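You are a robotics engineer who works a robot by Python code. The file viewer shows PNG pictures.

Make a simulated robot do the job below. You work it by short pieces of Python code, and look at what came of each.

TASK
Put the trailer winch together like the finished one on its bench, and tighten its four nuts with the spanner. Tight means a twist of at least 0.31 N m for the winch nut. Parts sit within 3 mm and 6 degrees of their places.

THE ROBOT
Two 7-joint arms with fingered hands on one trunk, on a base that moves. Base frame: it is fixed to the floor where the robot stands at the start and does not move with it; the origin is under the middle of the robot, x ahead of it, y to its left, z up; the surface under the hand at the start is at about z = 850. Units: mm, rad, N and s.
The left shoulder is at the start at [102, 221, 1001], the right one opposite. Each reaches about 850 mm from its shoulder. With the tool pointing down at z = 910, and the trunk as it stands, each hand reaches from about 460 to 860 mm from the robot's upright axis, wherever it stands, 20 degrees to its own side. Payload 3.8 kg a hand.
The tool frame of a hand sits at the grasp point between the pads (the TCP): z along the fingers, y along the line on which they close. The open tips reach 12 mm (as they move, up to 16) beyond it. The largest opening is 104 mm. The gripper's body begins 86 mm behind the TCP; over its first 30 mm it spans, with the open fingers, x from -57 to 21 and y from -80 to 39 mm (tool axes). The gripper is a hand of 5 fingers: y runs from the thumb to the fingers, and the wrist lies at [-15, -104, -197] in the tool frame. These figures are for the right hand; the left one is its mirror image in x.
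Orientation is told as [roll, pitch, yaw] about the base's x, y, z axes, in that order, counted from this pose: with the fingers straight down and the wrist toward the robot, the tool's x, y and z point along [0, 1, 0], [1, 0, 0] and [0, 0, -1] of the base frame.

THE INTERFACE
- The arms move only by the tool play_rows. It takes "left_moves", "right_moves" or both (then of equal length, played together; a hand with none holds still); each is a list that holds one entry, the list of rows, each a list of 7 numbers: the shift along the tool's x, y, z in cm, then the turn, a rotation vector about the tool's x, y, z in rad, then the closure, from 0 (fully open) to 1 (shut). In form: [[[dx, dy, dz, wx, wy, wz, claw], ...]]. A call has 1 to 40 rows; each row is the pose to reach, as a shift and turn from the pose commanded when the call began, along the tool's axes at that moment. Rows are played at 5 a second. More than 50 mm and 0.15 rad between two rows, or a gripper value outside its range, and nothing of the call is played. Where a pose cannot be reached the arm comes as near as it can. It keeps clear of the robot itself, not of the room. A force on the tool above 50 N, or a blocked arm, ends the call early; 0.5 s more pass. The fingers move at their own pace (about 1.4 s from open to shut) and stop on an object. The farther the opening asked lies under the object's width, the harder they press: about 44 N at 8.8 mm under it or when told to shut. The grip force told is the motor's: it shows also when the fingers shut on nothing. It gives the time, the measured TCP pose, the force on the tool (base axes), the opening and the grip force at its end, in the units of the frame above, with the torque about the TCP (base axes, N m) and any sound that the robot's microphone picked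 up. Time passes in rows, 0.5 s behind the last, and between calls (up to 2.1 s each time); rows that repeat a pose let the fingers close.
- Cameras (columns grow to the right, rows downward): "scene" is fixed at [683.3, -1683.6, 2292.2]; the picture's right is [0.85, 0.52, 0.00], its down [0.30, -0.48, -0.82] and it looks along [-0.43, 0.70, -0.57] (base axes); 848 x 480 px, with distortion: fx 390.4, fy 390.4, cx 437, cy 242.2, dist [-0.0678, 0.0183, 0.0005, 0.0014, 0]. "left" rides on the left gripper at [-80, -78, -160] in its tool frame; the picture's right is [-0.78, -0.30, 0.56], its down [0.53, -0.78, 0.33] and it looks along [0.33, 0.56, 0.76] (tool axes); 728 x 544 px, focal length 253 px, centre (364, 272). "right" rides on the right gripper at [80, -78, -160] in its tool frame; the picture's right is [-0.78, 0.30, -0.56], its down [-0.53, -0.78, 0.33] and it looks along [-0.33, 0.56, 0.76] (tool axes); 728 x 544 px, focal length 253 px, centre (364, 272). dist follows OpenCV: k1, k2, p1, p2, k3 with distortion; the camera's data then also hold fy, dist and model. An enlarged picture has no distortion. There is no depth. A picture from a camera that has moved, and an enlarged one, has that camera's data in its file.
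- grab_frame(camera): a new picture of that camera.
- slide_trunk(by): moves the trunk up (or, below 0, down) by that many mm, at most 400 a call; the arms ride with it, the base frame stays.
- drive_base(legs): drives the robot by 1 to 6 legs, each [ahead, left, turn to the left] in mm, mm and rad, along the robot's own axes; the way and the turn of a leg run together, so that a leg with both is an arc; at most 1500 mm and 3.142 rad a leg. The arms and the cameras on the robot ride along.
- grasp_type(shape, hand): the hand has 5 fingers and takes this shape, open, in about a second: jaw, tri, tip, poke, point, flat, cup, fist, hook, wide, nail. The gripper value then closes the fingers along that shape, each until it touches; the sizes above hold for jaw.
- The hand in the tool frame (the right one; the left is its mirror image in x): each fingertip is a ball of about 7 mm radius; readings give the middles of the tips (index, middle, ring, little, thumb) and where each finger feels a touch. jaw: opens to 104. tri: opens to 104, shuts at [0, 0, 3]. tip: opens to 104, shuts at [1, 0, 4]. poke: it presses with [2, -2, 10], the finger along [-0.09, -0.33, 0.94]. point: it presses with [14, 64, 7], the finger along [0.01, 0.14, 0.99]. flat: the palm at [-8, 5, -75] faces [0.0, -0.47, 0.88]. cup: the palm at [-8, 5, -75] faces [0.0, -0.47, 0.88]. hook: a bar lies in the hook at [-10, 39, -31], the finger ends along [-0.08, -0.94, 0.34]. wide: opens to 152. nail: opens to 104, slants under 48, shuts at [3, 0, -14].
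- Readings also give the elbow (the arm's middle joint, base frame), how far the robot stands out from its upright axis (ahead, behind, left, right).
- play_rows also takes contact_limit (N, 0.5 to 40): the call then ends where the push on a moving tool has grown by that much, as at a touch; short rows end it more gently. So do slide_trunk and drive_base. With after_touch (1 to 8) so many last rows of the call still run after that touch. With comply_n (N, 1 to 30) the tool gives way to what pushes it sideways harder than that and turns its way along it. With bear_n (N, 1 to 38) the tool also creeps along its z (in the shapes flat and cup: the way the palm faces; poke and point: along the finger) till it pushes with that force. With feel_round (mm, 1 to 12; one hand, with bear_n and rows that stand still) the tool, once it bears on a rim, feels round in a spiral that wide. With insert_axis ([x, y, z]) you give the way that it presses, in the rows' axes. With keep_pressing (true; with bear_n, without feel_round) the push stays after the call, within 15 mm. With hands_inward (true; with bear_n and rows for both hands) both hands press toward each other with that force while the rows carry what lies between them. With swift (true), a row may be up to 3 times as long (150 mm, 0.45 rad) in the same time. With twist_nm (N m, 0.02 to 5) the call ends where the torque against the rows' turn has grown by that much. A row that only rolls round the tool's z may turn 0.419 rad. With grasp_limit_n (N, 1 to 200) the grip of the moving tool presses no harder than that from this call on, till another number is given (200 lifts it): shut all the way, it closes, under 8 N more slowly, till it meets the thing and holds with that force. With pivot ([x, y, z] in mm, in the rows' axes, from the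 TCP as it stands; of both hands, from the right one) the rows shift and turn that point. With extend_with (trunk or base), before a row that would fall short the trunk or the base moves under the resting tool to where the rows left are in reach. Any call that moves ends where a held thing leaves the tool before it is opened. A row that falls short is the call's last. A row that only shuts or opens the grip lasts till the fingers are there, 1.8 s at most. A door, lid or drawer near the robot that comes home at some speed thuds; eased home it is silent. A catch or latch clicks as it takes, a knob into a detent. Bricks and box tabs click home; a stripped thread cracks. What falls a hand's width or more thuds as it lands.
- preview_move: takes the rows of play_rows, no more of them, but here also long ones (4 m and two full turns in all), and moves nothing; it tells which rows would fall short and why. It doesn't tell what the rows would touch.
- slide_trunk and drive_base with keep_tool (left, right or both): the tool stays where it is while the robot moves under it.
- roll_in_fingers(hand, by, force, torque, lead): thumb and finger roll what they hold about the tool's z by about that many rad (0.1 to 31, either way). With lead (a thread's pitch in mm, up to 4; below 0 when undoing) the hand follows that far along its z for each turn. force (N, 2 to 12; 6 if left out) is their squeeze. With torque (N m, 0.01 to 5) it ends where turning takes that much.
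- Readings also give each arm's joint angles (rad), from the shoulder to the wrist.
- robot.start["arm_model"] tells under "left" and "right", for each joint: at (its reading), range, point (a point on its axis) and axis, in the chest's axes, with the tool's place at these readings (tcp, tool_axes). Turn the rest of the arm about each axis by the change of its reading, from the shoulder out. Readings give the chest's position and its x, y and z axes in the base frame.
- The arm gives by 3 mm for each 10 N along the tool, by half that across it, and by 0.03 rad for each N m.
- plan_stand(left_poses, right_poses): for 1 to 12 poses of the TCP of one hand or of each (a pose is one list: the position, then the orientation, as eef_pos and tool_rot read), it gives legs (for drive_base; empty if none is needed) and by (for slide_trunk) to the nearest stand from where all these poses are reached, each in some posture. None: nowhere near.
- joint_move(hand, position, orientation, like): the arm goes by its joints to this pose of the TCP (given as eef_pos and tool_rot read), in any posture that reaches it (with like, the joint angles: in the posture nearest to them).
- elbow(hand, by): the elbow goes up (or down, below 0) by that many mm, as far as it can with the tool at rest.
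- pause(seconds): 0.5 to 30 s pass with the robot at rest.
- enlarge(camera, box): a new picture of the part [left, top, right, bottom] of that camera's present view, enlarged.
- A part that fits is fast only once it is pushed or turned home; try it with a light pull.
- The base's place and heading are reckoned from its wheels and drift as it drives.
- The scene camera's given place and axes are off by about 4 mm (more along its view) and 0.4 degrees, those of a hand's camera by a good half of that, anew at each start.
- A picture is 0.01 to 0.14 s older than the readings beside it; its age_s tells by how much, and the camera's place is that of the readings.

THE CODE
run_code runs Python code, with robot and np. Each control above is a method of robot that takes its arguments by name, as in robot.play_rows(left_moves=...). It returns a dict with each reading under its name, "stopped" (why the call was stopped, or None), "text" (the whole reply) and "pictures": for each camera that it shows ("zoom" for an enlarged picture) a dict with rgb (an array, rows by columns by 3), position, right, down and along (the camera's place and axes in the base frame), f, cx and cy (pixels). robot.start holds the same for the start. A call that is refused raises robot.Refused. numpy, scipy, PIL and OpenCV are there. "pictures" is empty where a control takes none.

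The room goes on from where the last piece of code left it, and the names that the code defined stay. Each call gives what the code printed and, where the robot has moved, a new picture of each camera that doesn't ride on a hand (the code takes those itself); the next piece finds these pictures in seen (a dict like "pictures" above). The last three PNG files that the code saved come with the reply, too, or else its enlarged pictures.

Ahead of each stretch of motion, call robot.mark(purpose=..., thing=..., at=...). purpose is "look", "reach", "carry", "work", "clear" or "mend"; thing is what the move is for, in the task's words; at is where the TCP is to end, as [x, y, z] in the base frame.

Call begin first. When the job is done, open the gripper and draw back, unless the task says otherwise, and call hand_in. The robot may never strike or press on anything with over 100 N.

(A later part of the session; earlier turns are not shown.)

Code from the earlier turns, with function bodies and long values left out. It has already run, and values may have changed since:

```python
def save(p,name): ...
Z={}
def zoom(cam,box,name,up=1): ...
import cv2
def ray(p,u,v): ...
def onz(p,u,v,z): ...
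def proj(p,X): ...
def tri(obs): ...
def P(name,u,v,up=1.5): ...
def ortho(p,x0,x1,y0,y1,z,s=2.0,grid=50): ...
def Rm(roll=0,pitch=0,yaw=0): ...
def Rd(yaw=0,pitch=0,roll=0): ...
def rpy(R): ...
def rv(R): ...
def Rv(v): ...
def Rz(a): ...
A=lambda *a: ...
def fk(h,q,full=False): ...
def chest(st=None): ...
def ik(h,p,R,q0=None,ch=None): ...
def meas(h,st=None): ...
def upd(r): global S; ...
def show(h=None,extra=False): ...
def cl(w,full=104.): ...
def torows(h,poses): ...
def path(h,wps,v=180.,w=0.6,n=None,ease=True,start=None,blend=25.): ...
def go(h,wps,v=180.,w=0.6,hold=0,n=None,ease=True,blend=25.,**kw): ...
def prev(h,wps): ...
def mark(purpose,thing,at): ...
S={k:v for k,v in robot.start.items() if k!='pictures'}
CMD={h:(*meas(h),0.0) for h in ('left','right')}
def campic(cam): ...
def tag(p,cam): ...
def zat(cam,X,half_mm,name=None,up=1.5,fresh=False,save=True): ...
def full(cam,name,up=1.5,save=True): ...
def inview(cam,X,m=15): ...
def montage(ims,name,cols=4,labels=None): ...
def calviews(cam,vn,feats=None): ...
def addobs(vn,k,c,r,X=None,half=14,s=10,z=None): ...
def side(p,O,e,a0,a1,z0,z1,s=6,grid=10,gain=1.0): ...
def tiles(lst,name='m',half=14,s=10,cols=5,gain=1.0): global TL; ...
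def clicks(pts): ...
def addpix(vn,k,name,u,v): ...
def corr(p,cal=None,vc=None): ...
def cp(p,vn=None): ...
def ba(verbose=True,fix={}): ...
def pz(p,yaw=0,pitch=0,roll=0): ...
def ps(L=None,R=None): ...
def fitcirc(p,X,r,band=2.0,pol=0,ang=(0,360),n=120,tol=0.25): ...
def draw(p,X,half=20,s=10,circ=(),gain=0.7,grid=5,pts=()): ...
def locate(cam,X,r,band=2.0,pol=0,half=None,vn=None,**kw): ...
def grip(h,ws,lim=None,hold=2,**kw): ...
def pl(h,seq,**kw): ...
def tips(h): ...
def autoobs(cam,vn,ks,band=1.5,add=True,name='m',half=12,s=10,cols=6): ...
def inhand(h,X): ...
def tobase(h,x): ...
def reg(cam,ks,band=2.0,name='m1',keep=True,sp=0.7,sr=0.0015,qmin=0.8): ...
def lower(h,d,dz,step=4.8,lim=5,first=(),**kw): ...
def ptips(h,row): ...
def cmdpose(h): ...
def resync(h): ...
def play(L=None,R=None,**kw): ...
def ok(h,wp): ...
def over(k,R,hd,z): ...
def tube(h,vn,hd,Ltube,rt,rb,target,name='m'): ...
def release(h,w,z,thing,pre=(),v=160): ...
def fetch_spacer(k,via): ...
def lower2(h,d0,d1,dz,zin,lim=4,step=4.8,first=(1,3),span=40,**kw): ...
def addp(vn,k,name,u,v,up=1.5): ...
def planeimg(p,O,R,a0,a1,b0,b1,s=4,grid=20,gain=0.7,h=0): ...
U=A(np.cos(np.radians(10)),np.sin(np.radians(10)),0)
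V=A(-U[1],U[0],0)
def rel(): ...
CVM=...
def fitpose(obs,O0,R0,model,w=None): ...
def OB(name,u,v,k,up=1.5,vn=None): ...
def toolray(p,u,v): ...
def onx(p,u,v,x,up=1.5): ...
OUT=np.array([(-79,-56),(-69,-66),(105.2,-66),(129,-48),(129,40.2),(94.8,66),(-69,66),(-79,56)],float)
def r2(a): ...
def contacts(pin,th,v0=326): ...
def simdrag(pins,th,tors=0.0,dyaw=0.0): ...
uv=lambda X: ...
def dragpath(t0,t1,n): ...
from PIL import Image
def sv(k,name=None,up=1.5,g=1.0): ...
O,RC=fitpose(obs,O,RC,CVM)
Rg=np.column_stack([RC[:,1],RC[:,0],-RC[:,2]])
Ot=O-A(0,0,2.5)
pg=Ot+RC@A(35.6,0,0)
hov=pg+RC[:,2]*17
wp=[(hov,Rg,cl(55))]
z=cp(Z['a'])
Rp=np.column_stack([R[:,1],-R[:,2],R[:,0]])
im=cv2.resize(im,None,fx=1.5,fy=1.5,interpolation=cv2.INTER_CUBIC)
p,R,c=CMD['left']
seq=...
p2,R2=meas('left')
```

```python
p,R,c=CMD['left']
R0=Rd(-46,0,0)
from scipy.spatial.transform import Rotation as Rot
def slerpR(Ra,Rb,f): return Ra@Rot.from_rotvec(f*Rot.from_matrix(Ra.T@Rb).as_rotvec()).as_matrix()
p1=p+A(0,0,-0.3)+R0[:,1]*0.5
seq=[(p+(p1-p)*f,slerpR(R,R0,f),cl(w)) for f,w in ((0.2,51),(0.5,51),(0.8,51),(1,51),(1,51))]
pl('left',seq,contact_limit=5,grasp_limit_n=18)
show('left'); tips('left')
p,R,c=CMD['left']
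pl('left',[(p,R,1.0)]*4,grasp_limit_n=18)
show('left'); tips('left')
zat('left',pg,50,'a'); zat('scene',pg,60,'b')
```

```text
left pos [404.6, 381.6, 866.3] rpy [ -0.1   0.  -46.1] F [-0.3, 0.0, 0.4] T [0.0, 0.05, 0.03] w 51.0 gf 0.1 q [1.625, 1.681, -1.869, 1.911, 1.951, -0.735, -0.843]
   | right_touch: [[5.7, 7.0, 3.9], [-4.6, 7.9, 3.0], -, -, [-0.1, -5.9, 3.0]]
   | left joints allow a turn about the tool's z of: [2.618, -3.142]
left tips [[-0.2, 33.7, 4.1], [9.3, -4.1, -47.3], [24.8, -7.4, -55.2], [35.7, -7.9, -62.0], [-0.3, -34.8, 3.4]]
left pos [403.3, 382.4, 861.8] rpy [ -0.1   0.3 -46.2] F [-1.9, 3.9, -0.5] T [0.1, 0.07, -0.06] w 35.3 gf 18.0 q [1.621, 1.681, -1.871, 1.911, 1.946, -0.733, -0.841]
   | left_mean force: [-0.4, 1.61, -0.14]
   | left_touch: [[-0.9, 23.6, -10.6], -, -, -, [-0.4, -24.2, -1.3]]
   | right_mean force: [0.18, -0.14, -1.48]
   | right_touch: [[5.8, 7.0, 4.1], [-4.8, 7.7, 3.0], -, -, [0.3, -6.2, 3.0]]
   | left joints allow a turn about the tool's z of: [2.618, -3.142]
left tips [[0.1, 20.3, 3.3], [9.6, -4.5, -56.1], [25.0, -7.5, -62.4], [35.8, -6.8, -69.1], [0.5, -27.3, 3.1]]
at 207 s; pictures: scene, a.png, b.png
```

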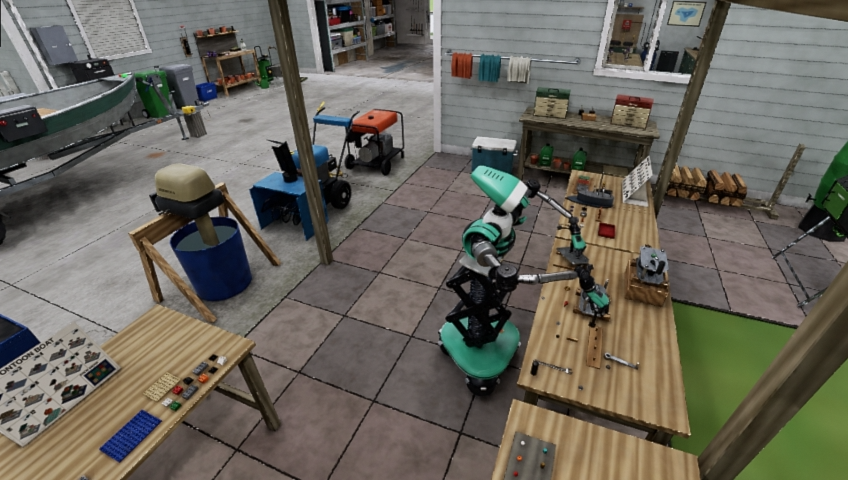

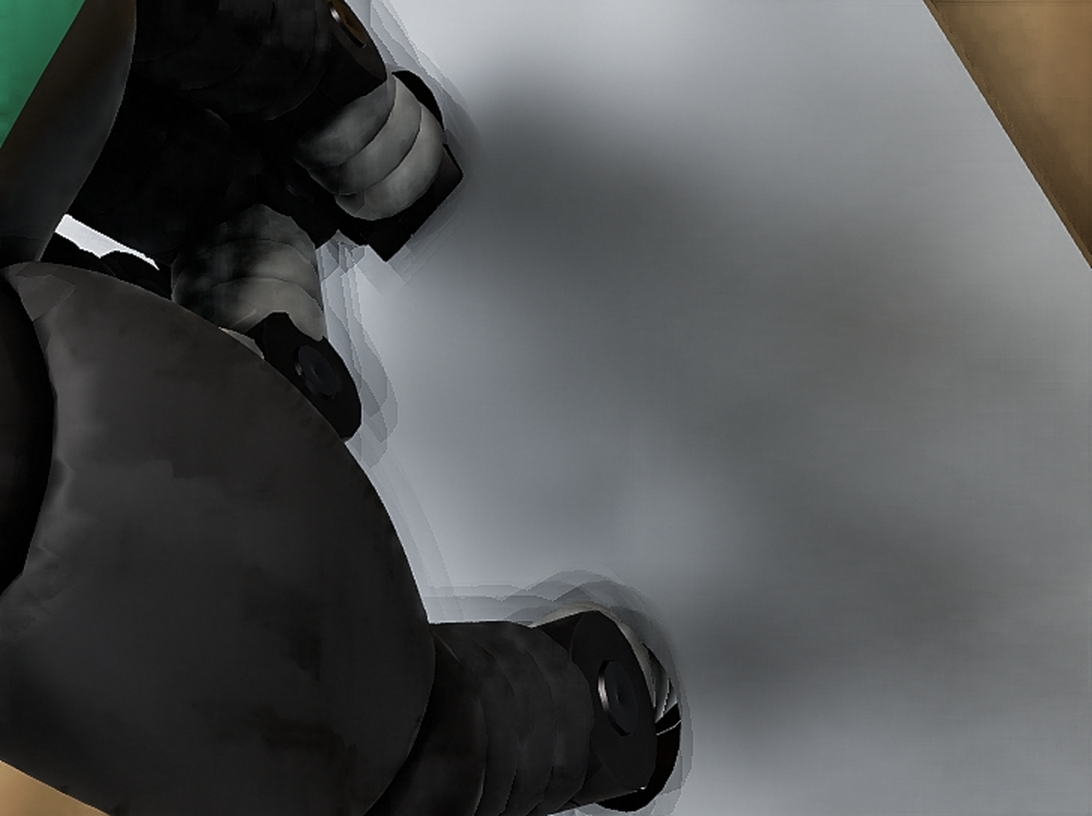

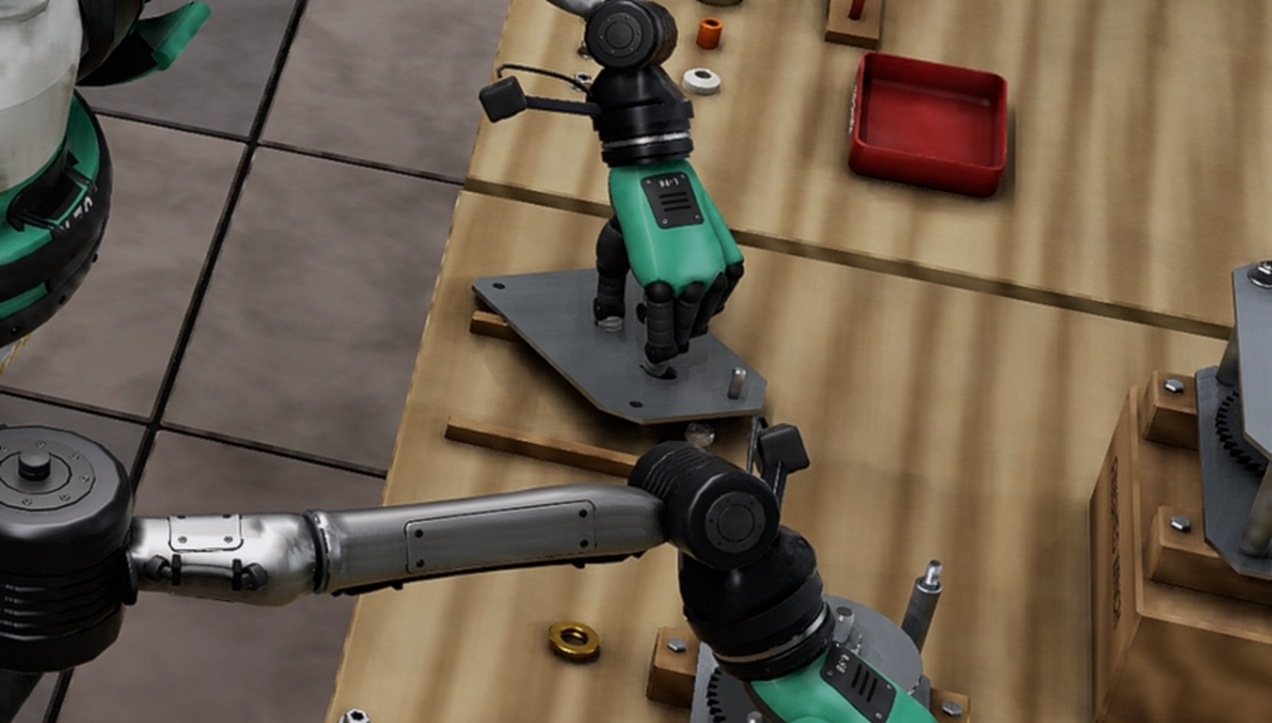

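```python
full('left','l'); zat('left',A(420,340,875),100,'a')
```

```text
at 207 s; pictures: l.png, a.png
```

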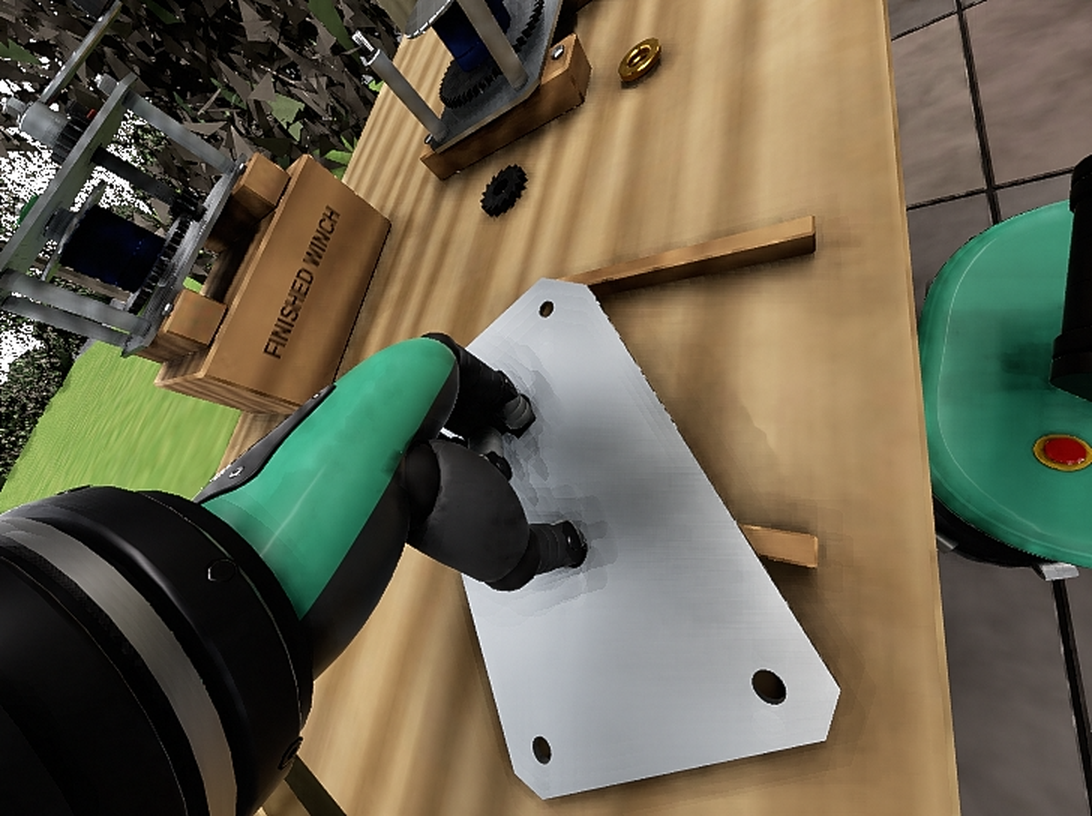

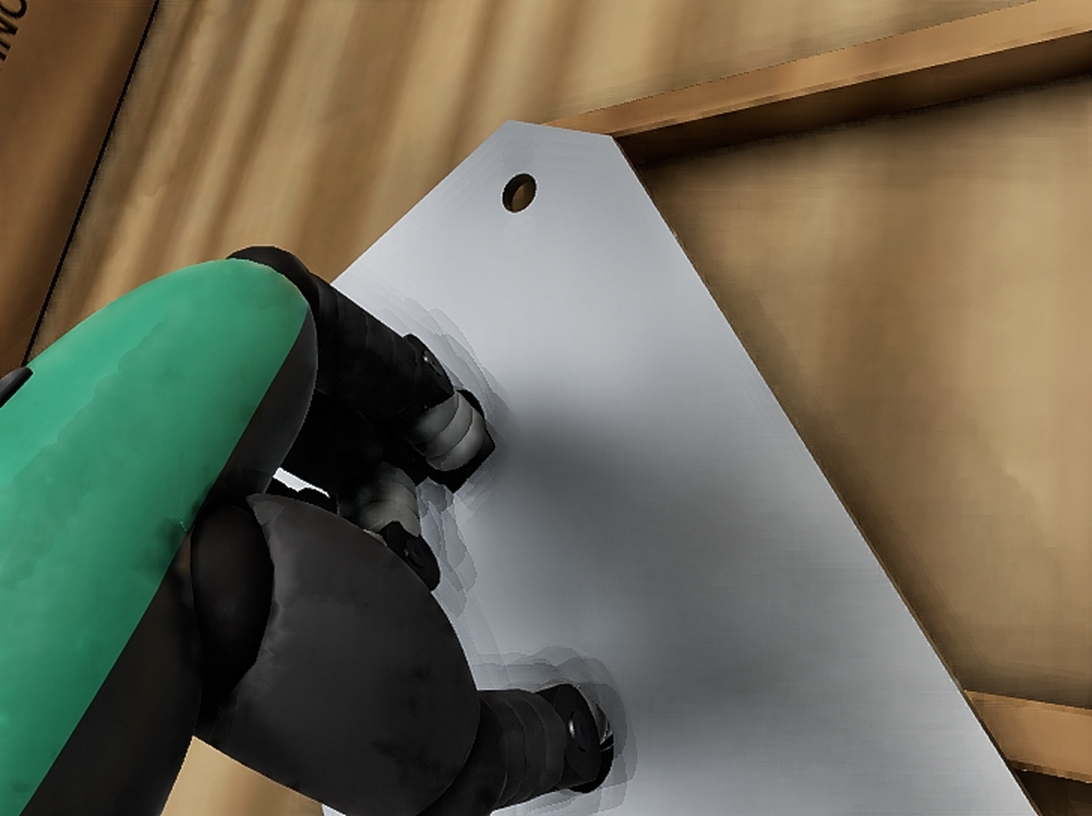

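```python
obs=[OB('a',519.5,192.5,'hC'),OB('a',508,120,'c2'),OB('a',611,137,'c3'),OB('l',769,686,'hB'),OB('l',541.5,749.5,'hA'),
     OB('b',636,404,'hC'),OB('b',498,286,'hB'),OB('b',738,369,'pin')]
O,RC=fitpose(obs,O,RC,CVM); print(O.round(1)); print(RC.round(3))
p,R=meas('left'); Rrel=R.T@RC; Orel=R.T@(O-A(0,0,2.5)-p); print(Rrel.round(3),Orel.round(1))
az=np.degrees(np.arctan2(RC[1,0],RC[0,0]))
Rl=Rz(az)@Rrel.T if abs(Rz(90)[0,0])<1e-6 else Rz(np.radians(az))@Rrel.T
print(az,np.degrees(rpy(Rl)))
p,R,c=CMD['left']; print(p)
```

```text
fit res [0.07 0.11 0.19 0.08 0.14 0.18 0.16 0.45]
[379.  408.6 870.1]
[[ 0.69   0.722 -0.047]
 [-0.712  0.689  0.136]
 [ 0.131 -0.06   0.99 ]]
[[ 0.005  0.998  0.059]
 [ 0.991  0.003 -0.137]
 [-0.137  0.059 -0.989]] [  0.7 -35.8  -5.6]
-45.88725319766354 [  3.418   7.849 -45.703]
[404.489 380.686 865.095]
at 207 s; pictures: none, as the robot has not moved
```

```python
p,R,c=CMD['left']
mark('mend','cover plate',p+A(0,0,28))
wp=[(p+A(0,0,28),Rl,1.0)]
if ok('left',wp): go('left',wp,v=25,w=0.15,hold=2)
show('left'); tips('left')
full('left','l'); zat('scene',A(420,370,865),90,'b')
```

```text
left pos [404.2, 381.3, 892.7] rpy [  3.2   7.9 -45.7] F [-0.5, -0.1, -8.3] T [-0.04, -0.03, 0.03] w 30.7 gf 18.4 q [1.644, 1.667, -1.766, 1.991, 1.709, -0.894, -0.59]
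   | left_mean force: [0.05, 0.22, -8.25]
   | left_touch: [[-4.2, 26.1, -20.1], [10.3, 25.7, -23.7], -, -, [-1.4, -20.3, -1.7]]
   | right_mean force: [-0.18, -0.35, -1.05]
   | right_touch: [[6.2, 7.2, 4.3], [-4.6, 7.2, 2.8], -, -, [-0.9, -6.4, 3.2]]
   | left joints allow a turn about the tool's z of: [2.793, -2.967]
left tips [[-0.5, 17.8, 2.1], [8.4, -2.9, -58.8], [24.4, -4.0, -65.5], [37.0, -5.7, -70.8], [-2.2, -23.4, 3.0]]
at 209 s; pictures: scene, l.png, b.png
```

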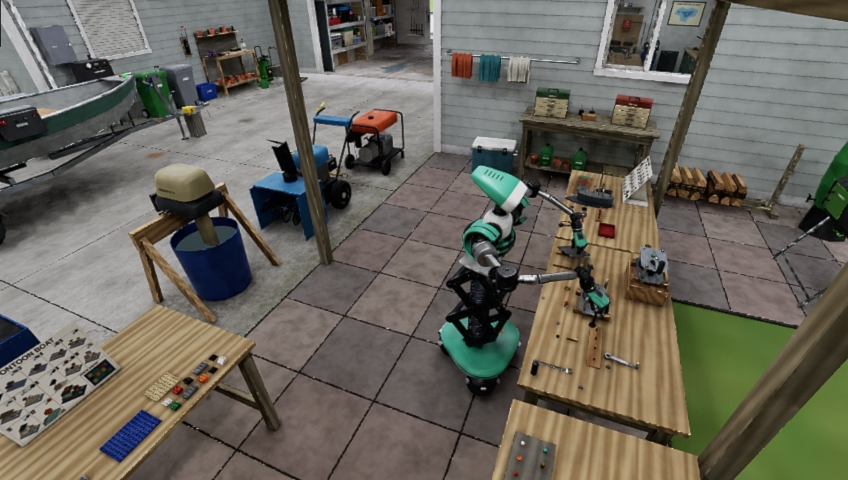

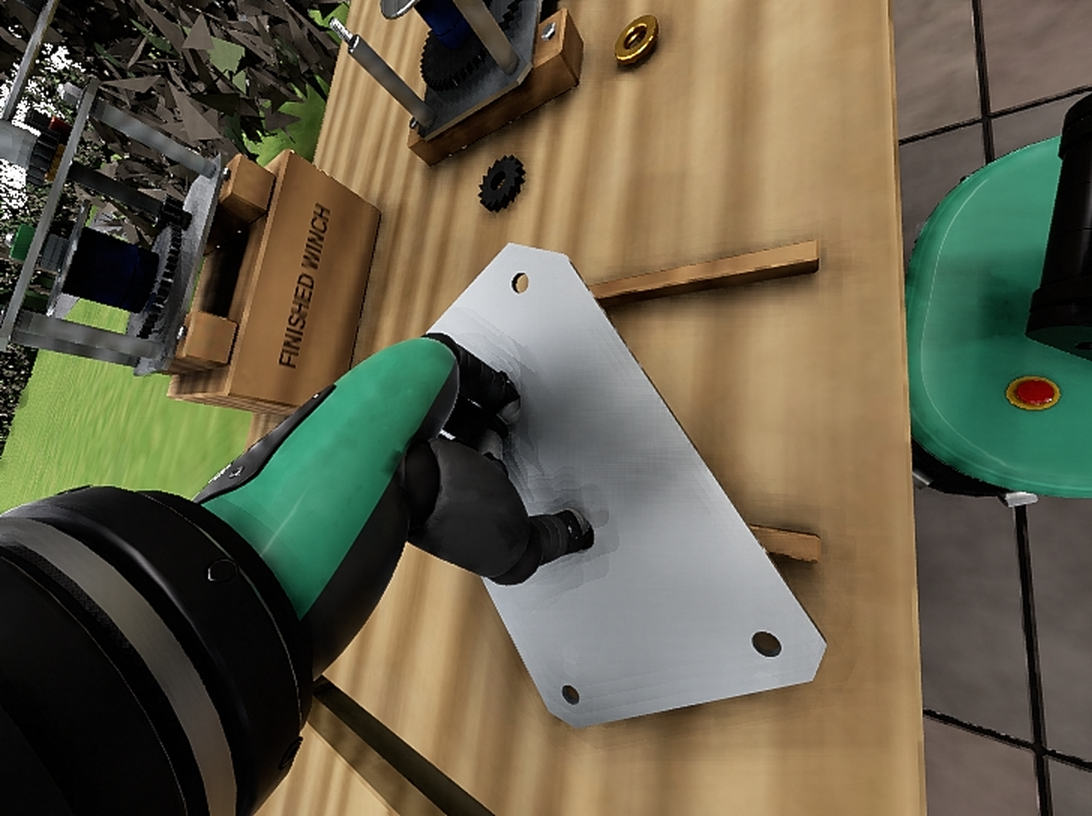

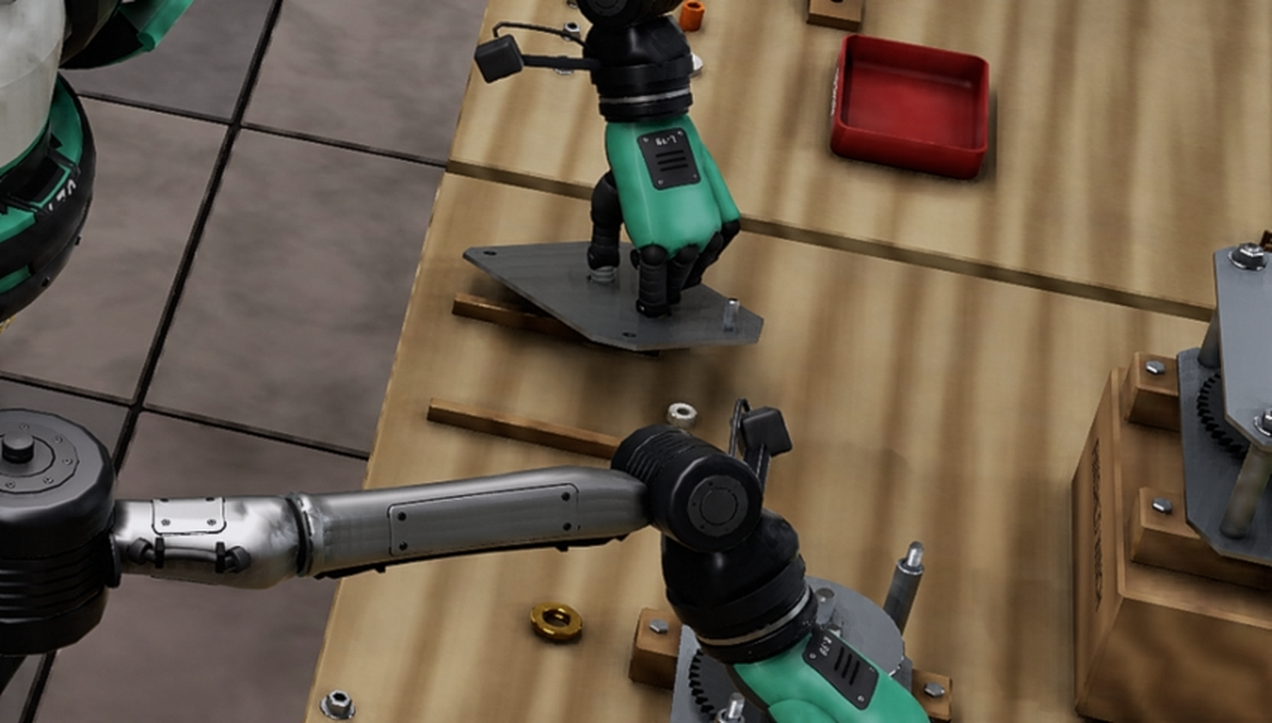

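```python
obs=[OB('l',520,282,'hC'),OB('l',510,242,'c2'),OB('l',567,254,'c3'),OB('l',766,643,'hB'),OB('l',570,693,'hA'),
     OB('b',629,335,'hC'),OB('b',489,253,'hB'),OB('b',734,301,'pin')]
O,RC=fitpose(obs,O+A(0,0,28),RC,CVM); print(O.round(1)); print(RC.round(3))
p,R=meas('left'); Rrel=R.T@RC; Orel=R.T@(O-A(0,0,2.5)-p); print(Rrel.round(3),Orel.round(1))
for q in OUT: X=O+RC@A(q[0],q[1],-4)-A(0,0,2.5); print(q,uv(X).round(0),X[2].round(1))
zat('scene',A(455,345,860),40,'a'); zat('scene',A(452,79,860),40,'c')
```

```text
fit res [0.53 0.14 0.92 0.2  0.15 0.26 0.51 0.46]
[383.4 400.8 898.5]
[[ 0.655  0.743 -0.137]
 [-0.701  0.665  0.259]
 [ 0.284 -0.074  0.956]]
[[ 0.002  0.991  0.133]
 [ 0.911  0.053 -0.41 ]
 [-0.413  0.122 -0.902]] [ -1.3 -28.7   0.5]
[-79. -56.] [359. 361.] 873.9
[-69. -66.] [355. 348.] 877.5
[105.2 -66. ] [447. 208.] 926.9
[129. -48.] [474. 198.] 932.4
[129.   40.2] [549. 244.] 925.8
[94.8 66. ] [553. 286.] 914.2
[-69.  66.] [467. 417.] 867.8
[-79.  56.] [454. 420.] 865.7
at 209 s; pictures: a.png, c.png
```

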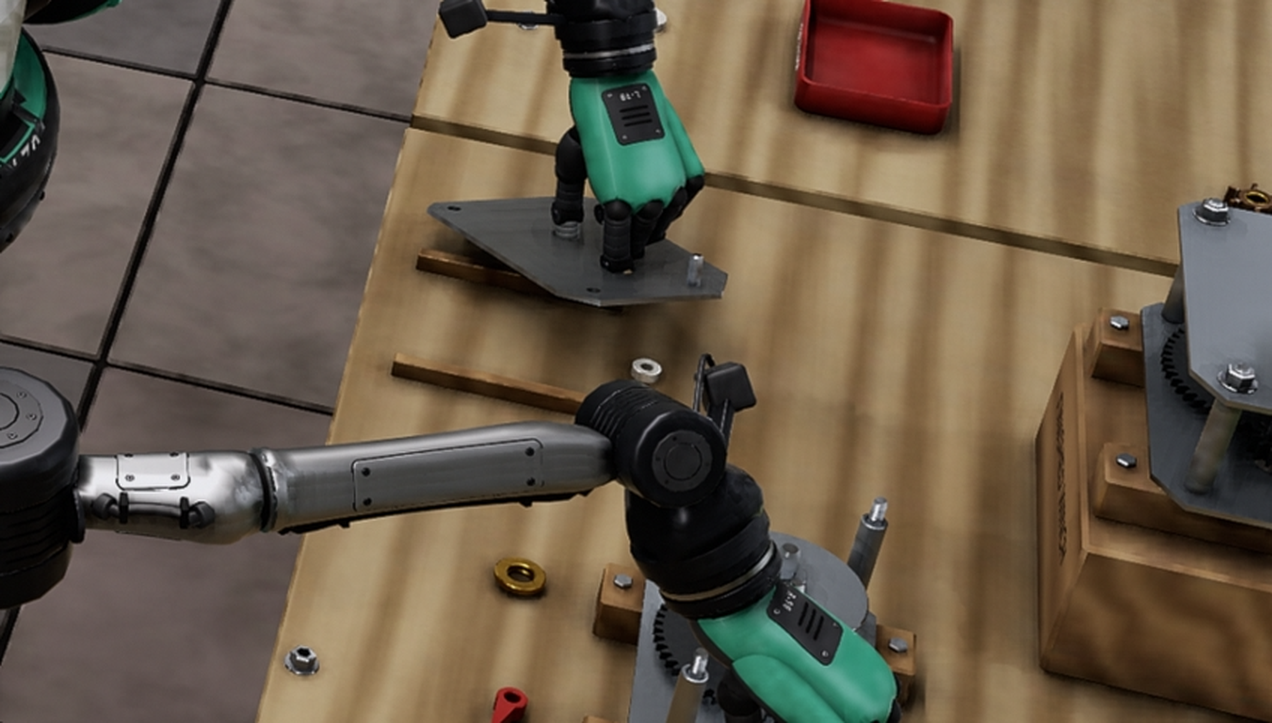

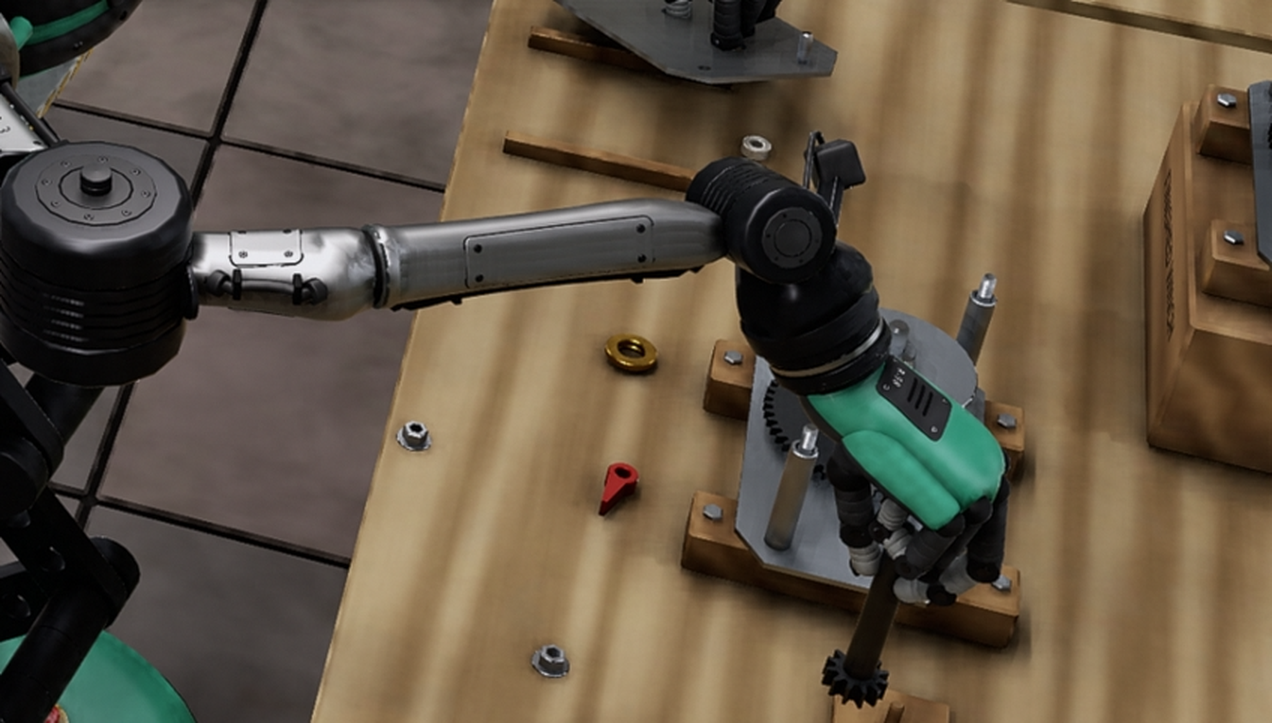

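```python
def Rzd(a): return Rot.from_euler('z',a,degrees=True).as_matrix()
def Ryd(a): return Rot.from_euler('y',a,degrees=True).as_matrix()
def Rxd(a): return Rot.from_euler('x',a,degrees=True).as_matrix()
def UV(u,v,z): return u*U+v*V+A(0,0,z)
RCt=Rzd(-80)@Ryd(-14.5); Rh=RCt@Rrel.T; print(np.degrees(rpy(Rh)))
Oh=UV(416,282,894); ph=Oh-Rh@Orel; print(ph)
wp=[(ph,Rh,1.0)]
mark('mend','cover plate',ph-A(0,0,28))
if ok('left',wp):
    go('left',wp,v=50,w=0.35,hold=1); show('left'); tips('left')
    full('left','l'); zat('scene',A(420,370,865),90,'b')
```

```text
[  7.533   9.726 -76.931]
[368.349 322.599 889.848]
left pos [369.6, 322.5, 890.5] rpy [  7.3   9.3 -76.9] F [0.2, 0.7, -8.0] T [-0.04, -0.02, 0.01] w 30.3 gf 17.5 q [1.604, 1.648, -1.745, 2.129, 1.787, -0.976, -1.038]
   | left_touch: [[-0.8, 26.2, -22.1], [10.2, 26.8, -24.2], -, -, [-0.8, -19.6, -1.5]]
   | right_touch: [[6.3, 6.7, 3.9], [-5.1, 6.8, 2.7], -, -, [0.0, -7.3, 2.8]]
   | left joints allow a turn about the tool's z of: [2.793, -1.222]
left tips [[0.3, 18.4, 1.7], [8.4, -2.9, -58.8], [24.4, -4.0, -65.5], [37.0, -5.7, -70.8], [-0.9, -22.7, 2.7]]
at 212 s; pictures: scene, l.png, b.png
```

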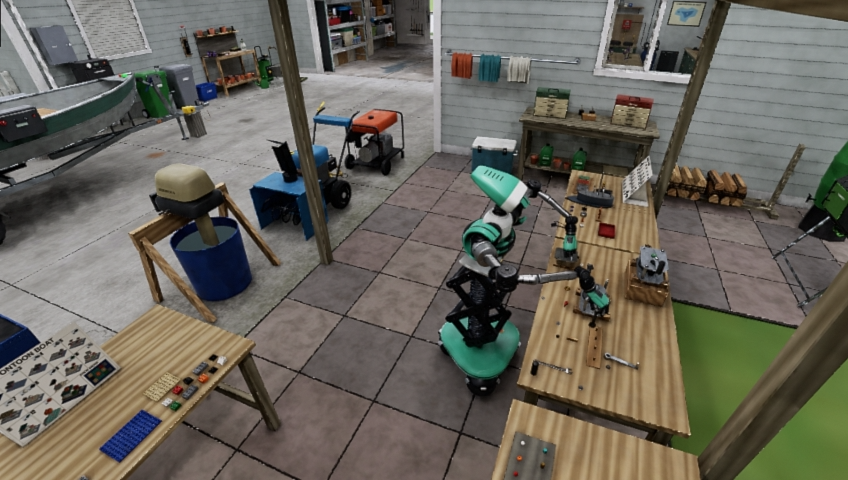

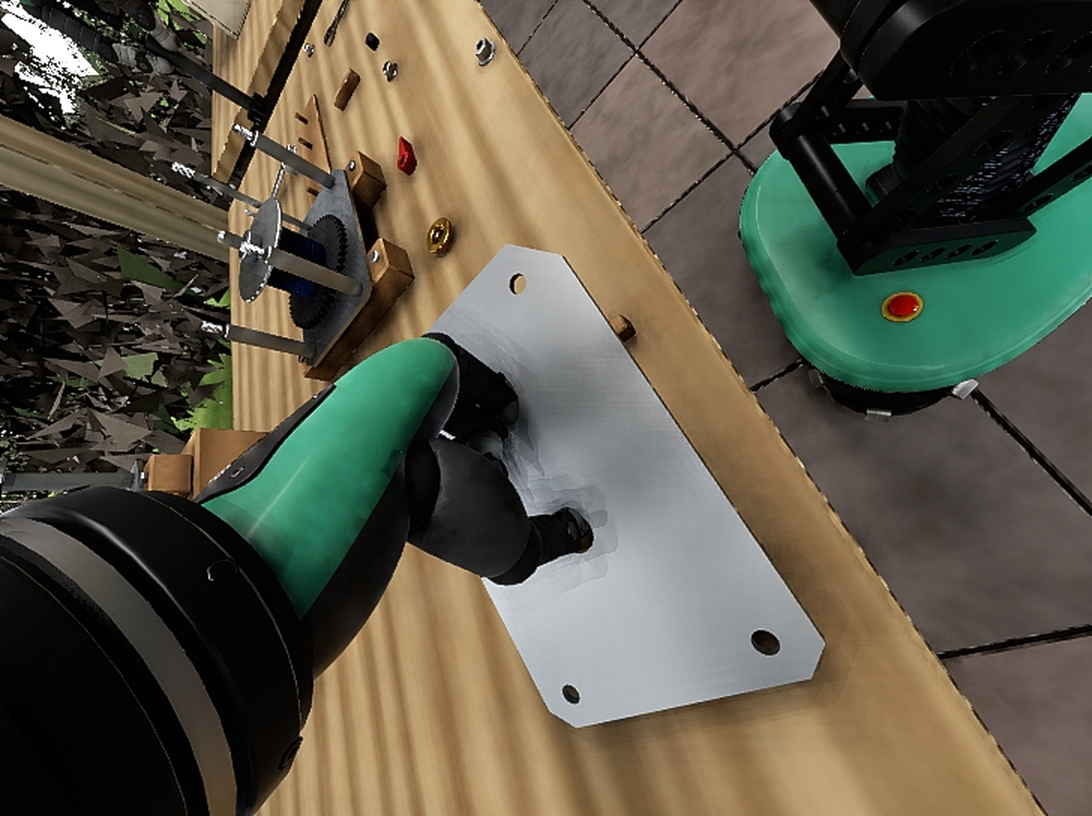

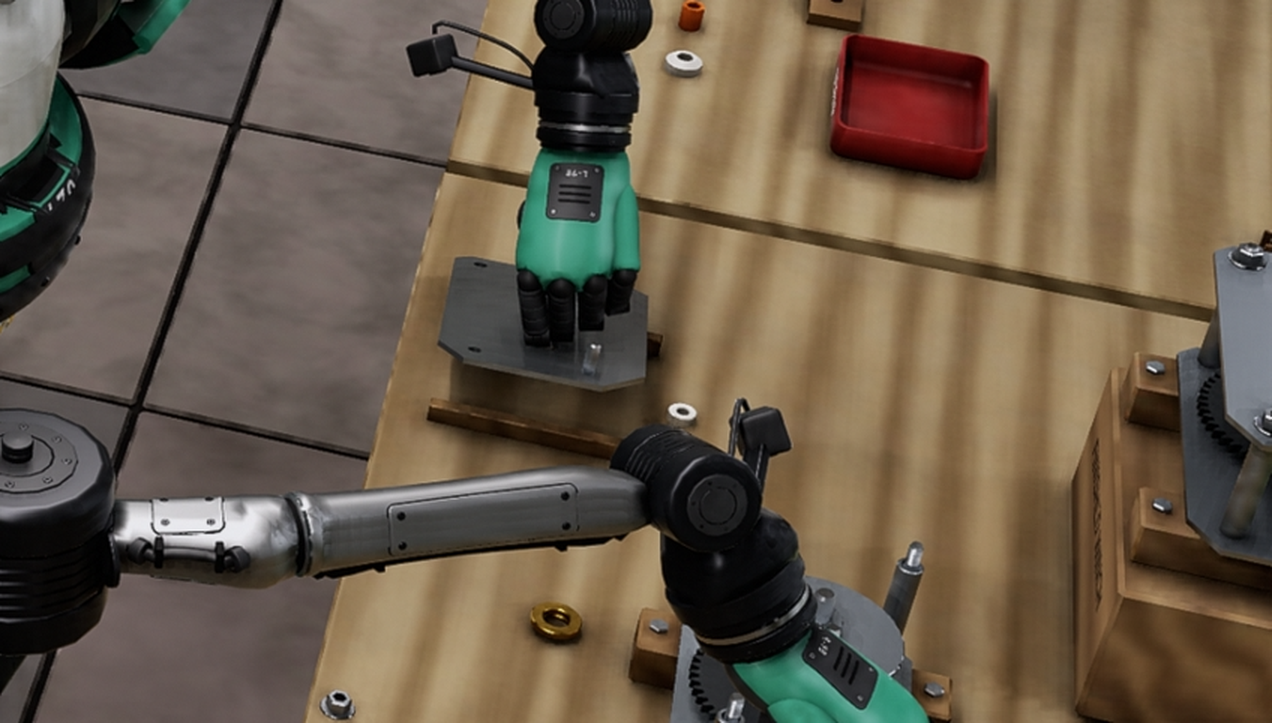

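```python
p,R,c=CMD['left']
p1=p-A(0,0,14.5); pe=UV(416,243.5,866.3); Re=Rd(-80,2,1)
seq=[(p+(p1-p)*f,R,1.0) for f in (0.15,0.4,0.7,0.9,1.0)]
for f,w in zip(np.linspace(0.1,1,10),np.linspace(27,55,10)):
    seq.append((p1+(pe-p1)*f,slerpR(R,Re,f),cl(w)))
seq.append(seq[-1])
pl('left',seq,contact_limit=16)
show('left'); tips('left')
full('left','l'); zat('scene',A(420,370,865),90,'b')
```

```text
left pos [367.3, 313.1, 866.7] rpy [  1.1   1.9 -79.8] F [-0.6, 2.6, 1.1] T [-0.02, 0.02, 0.01] w 54.3 gf 0.1 q [1.55, 1.58, -1.78, 1.988, 2.03, -0.963, -1.244]
   | left_touch: [[-1.4, 42.8, -2.1], -, -, -, [-0.5, -29.6, 2.9]]
   | right_touch: [[6.1, 7.0, 4.5], [-5.1, 6.1, 3.6], -, -, [-0.2, -7.4, 2.9]]
   | left joints allow a turn about the tool's z of: [2.443, -3.316]
left tips [[-0.3, 33.1, 4.0], [9.1, -4.1, -48.7], [25.1, -6.9, -55.7], [36.1, -7.7, -62.1], [0.3, -36.6, 2.9]]
at 216 s; pictures: scene, l.png, b.png
```

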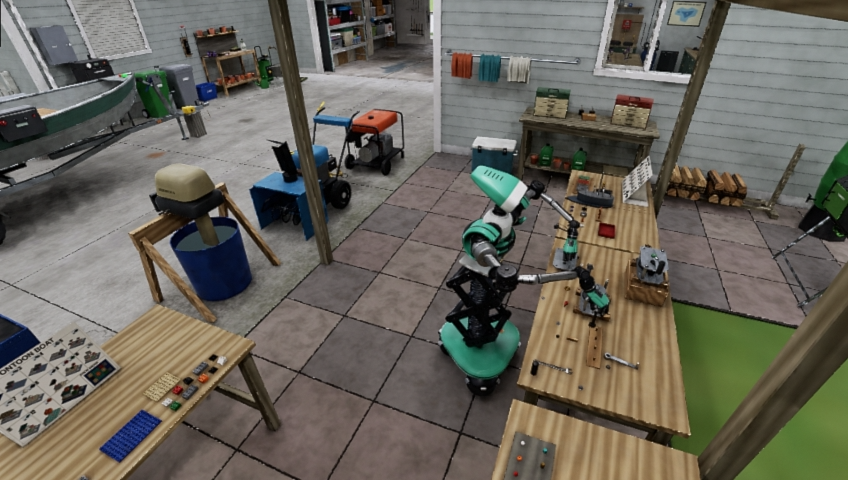

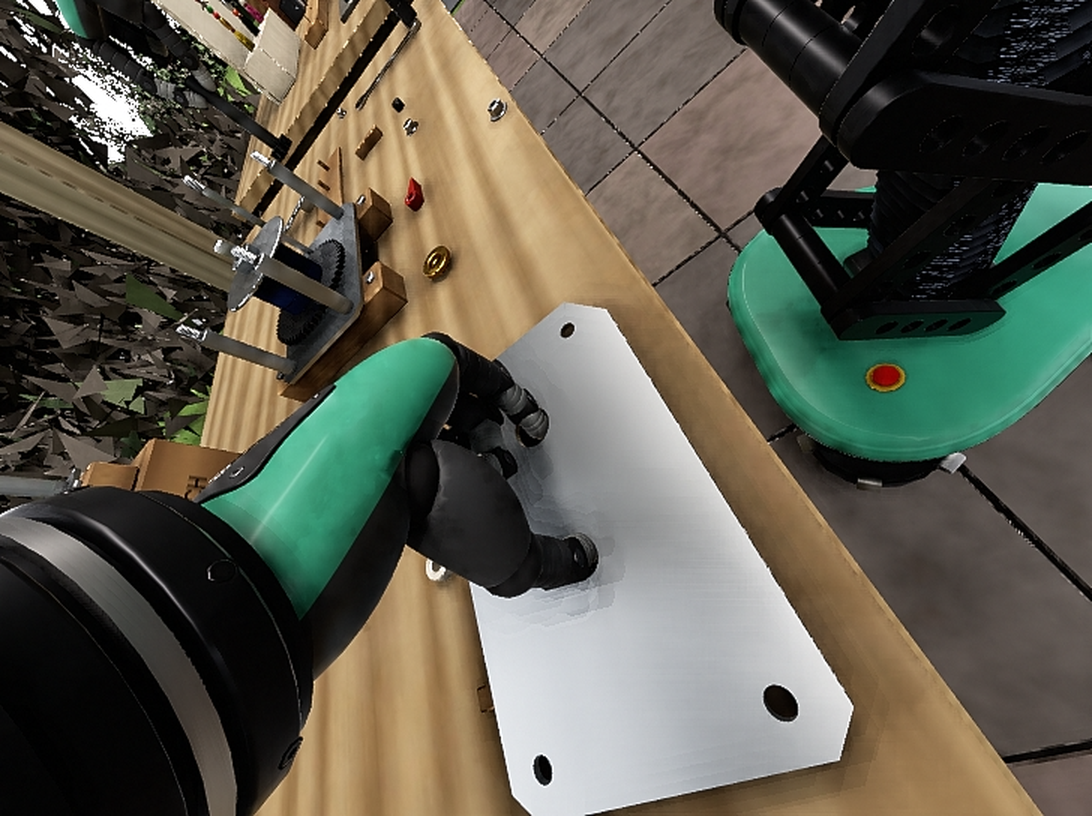

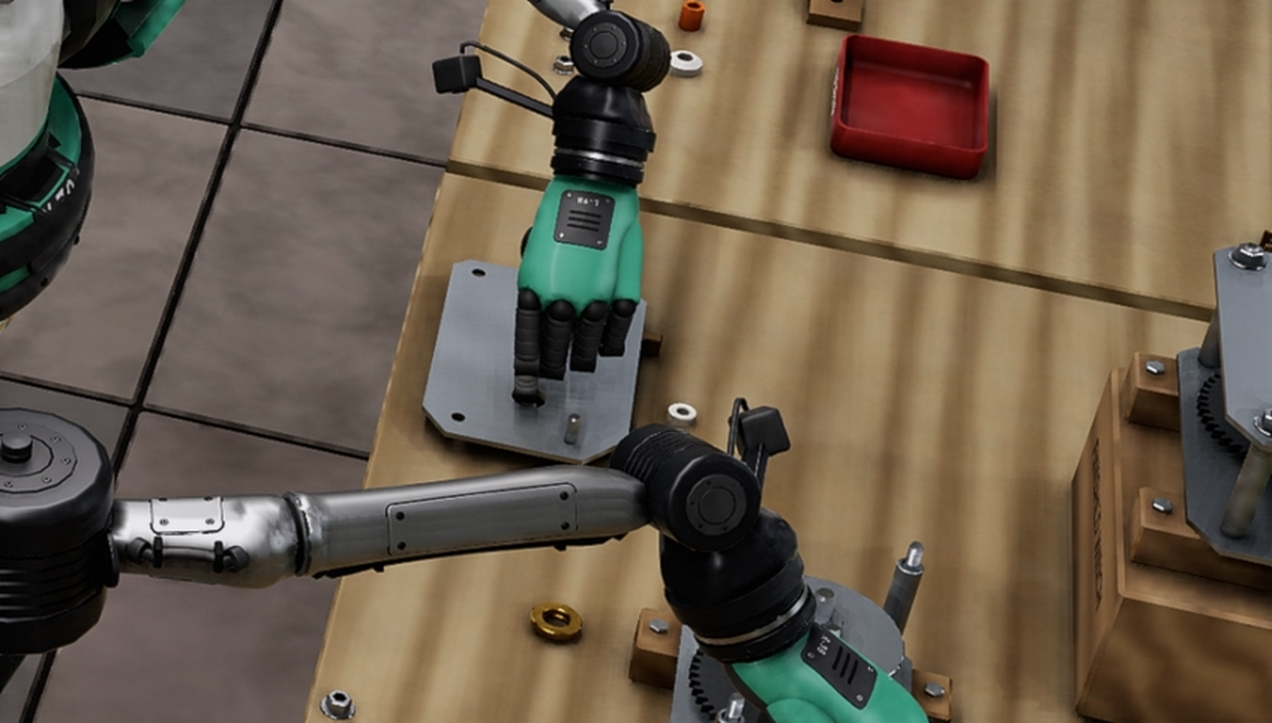

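```python
p,R,c=CMD['left']
W=A(464.5,332,858)
Rw=Rd(-70,0,0)
wp=[(p+V*1.0+A(0,0,6),R,cl(57)),(p+V*1.0+A(0,0,22),R,cl(59)),(A(W[0],W[1],897),Rw,cl(75))]
mark('reach','washer',A(W[0],W[1],843))
if ok('left',wp):
    seq=[(p+V*1.0+A(0,0,1.5),R,cl(56)),(p+V*1.0+A(0,0,5),R,cl(57)),(p+V*1.0+A(0,0,10),R,cl(59)),(p+V*1.0+A(0,0,17),R,cl(59)),(p+V*1.0+A(0,0,24),R,cl(59))]
    pl('left',seq,contact_limit=5); show('left')
    if not S['stopped']:
        go('left',[wp[-1]],v=140)
        upd(robot.grasp_type(shape='nail',hand='left')); CMD['left']=(CMD['left'][0],CMD['left'][1],0.0)
show('left'); tips('left')
full('left','l'); zat('left',W,20,'a'); zat('scene',A(420,370,865),90,'b')
```

```text
left pos [367.2, 313.7, 891.5] rpy [  1.1   2.1 -79.9] F [0.7, -0.4, 0.5] T [-0.02, -0.05, -0.01] w 59.6 gf 0.0 q [1.574, 1.602, -1.737, 2.011, 2.033, -1.021, -1.21]
   | right_touch: [[6.8, 7.3, 4.1], [-4.7, 6.5, 3.3], -, -, [0.2, -7.4, 2.5]]
   | left joints allow a turn about the tool's z of: [2.443, -1.571]
left pos [464.0, 331.9, 896.8] rpy [ -0.1  -0.1 -69.9] F [0.0, 0.1, -0.2] T [-0.01, -0.03, 0.02] w 91.2 gf 0.0 q [1.621, 1.363, -1.754, 1.656, 2.145, -1.0, -1.169]
   | right_touch: [[5.9, 7.5, 4.0], [-4.6, 7.3, 3.7], -, -, [0.4, -6.6, 2.8]]
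left tips [[0.0, 58.3, 2.5], [9.1, -4.1, -48.7], [25.1, -6.9, -55.7], [36.1, -7.7, -62.1], [0.1, -59.6, 0.9]]
at 223 s; pictures: scene, l.png, a.png, b.png
```

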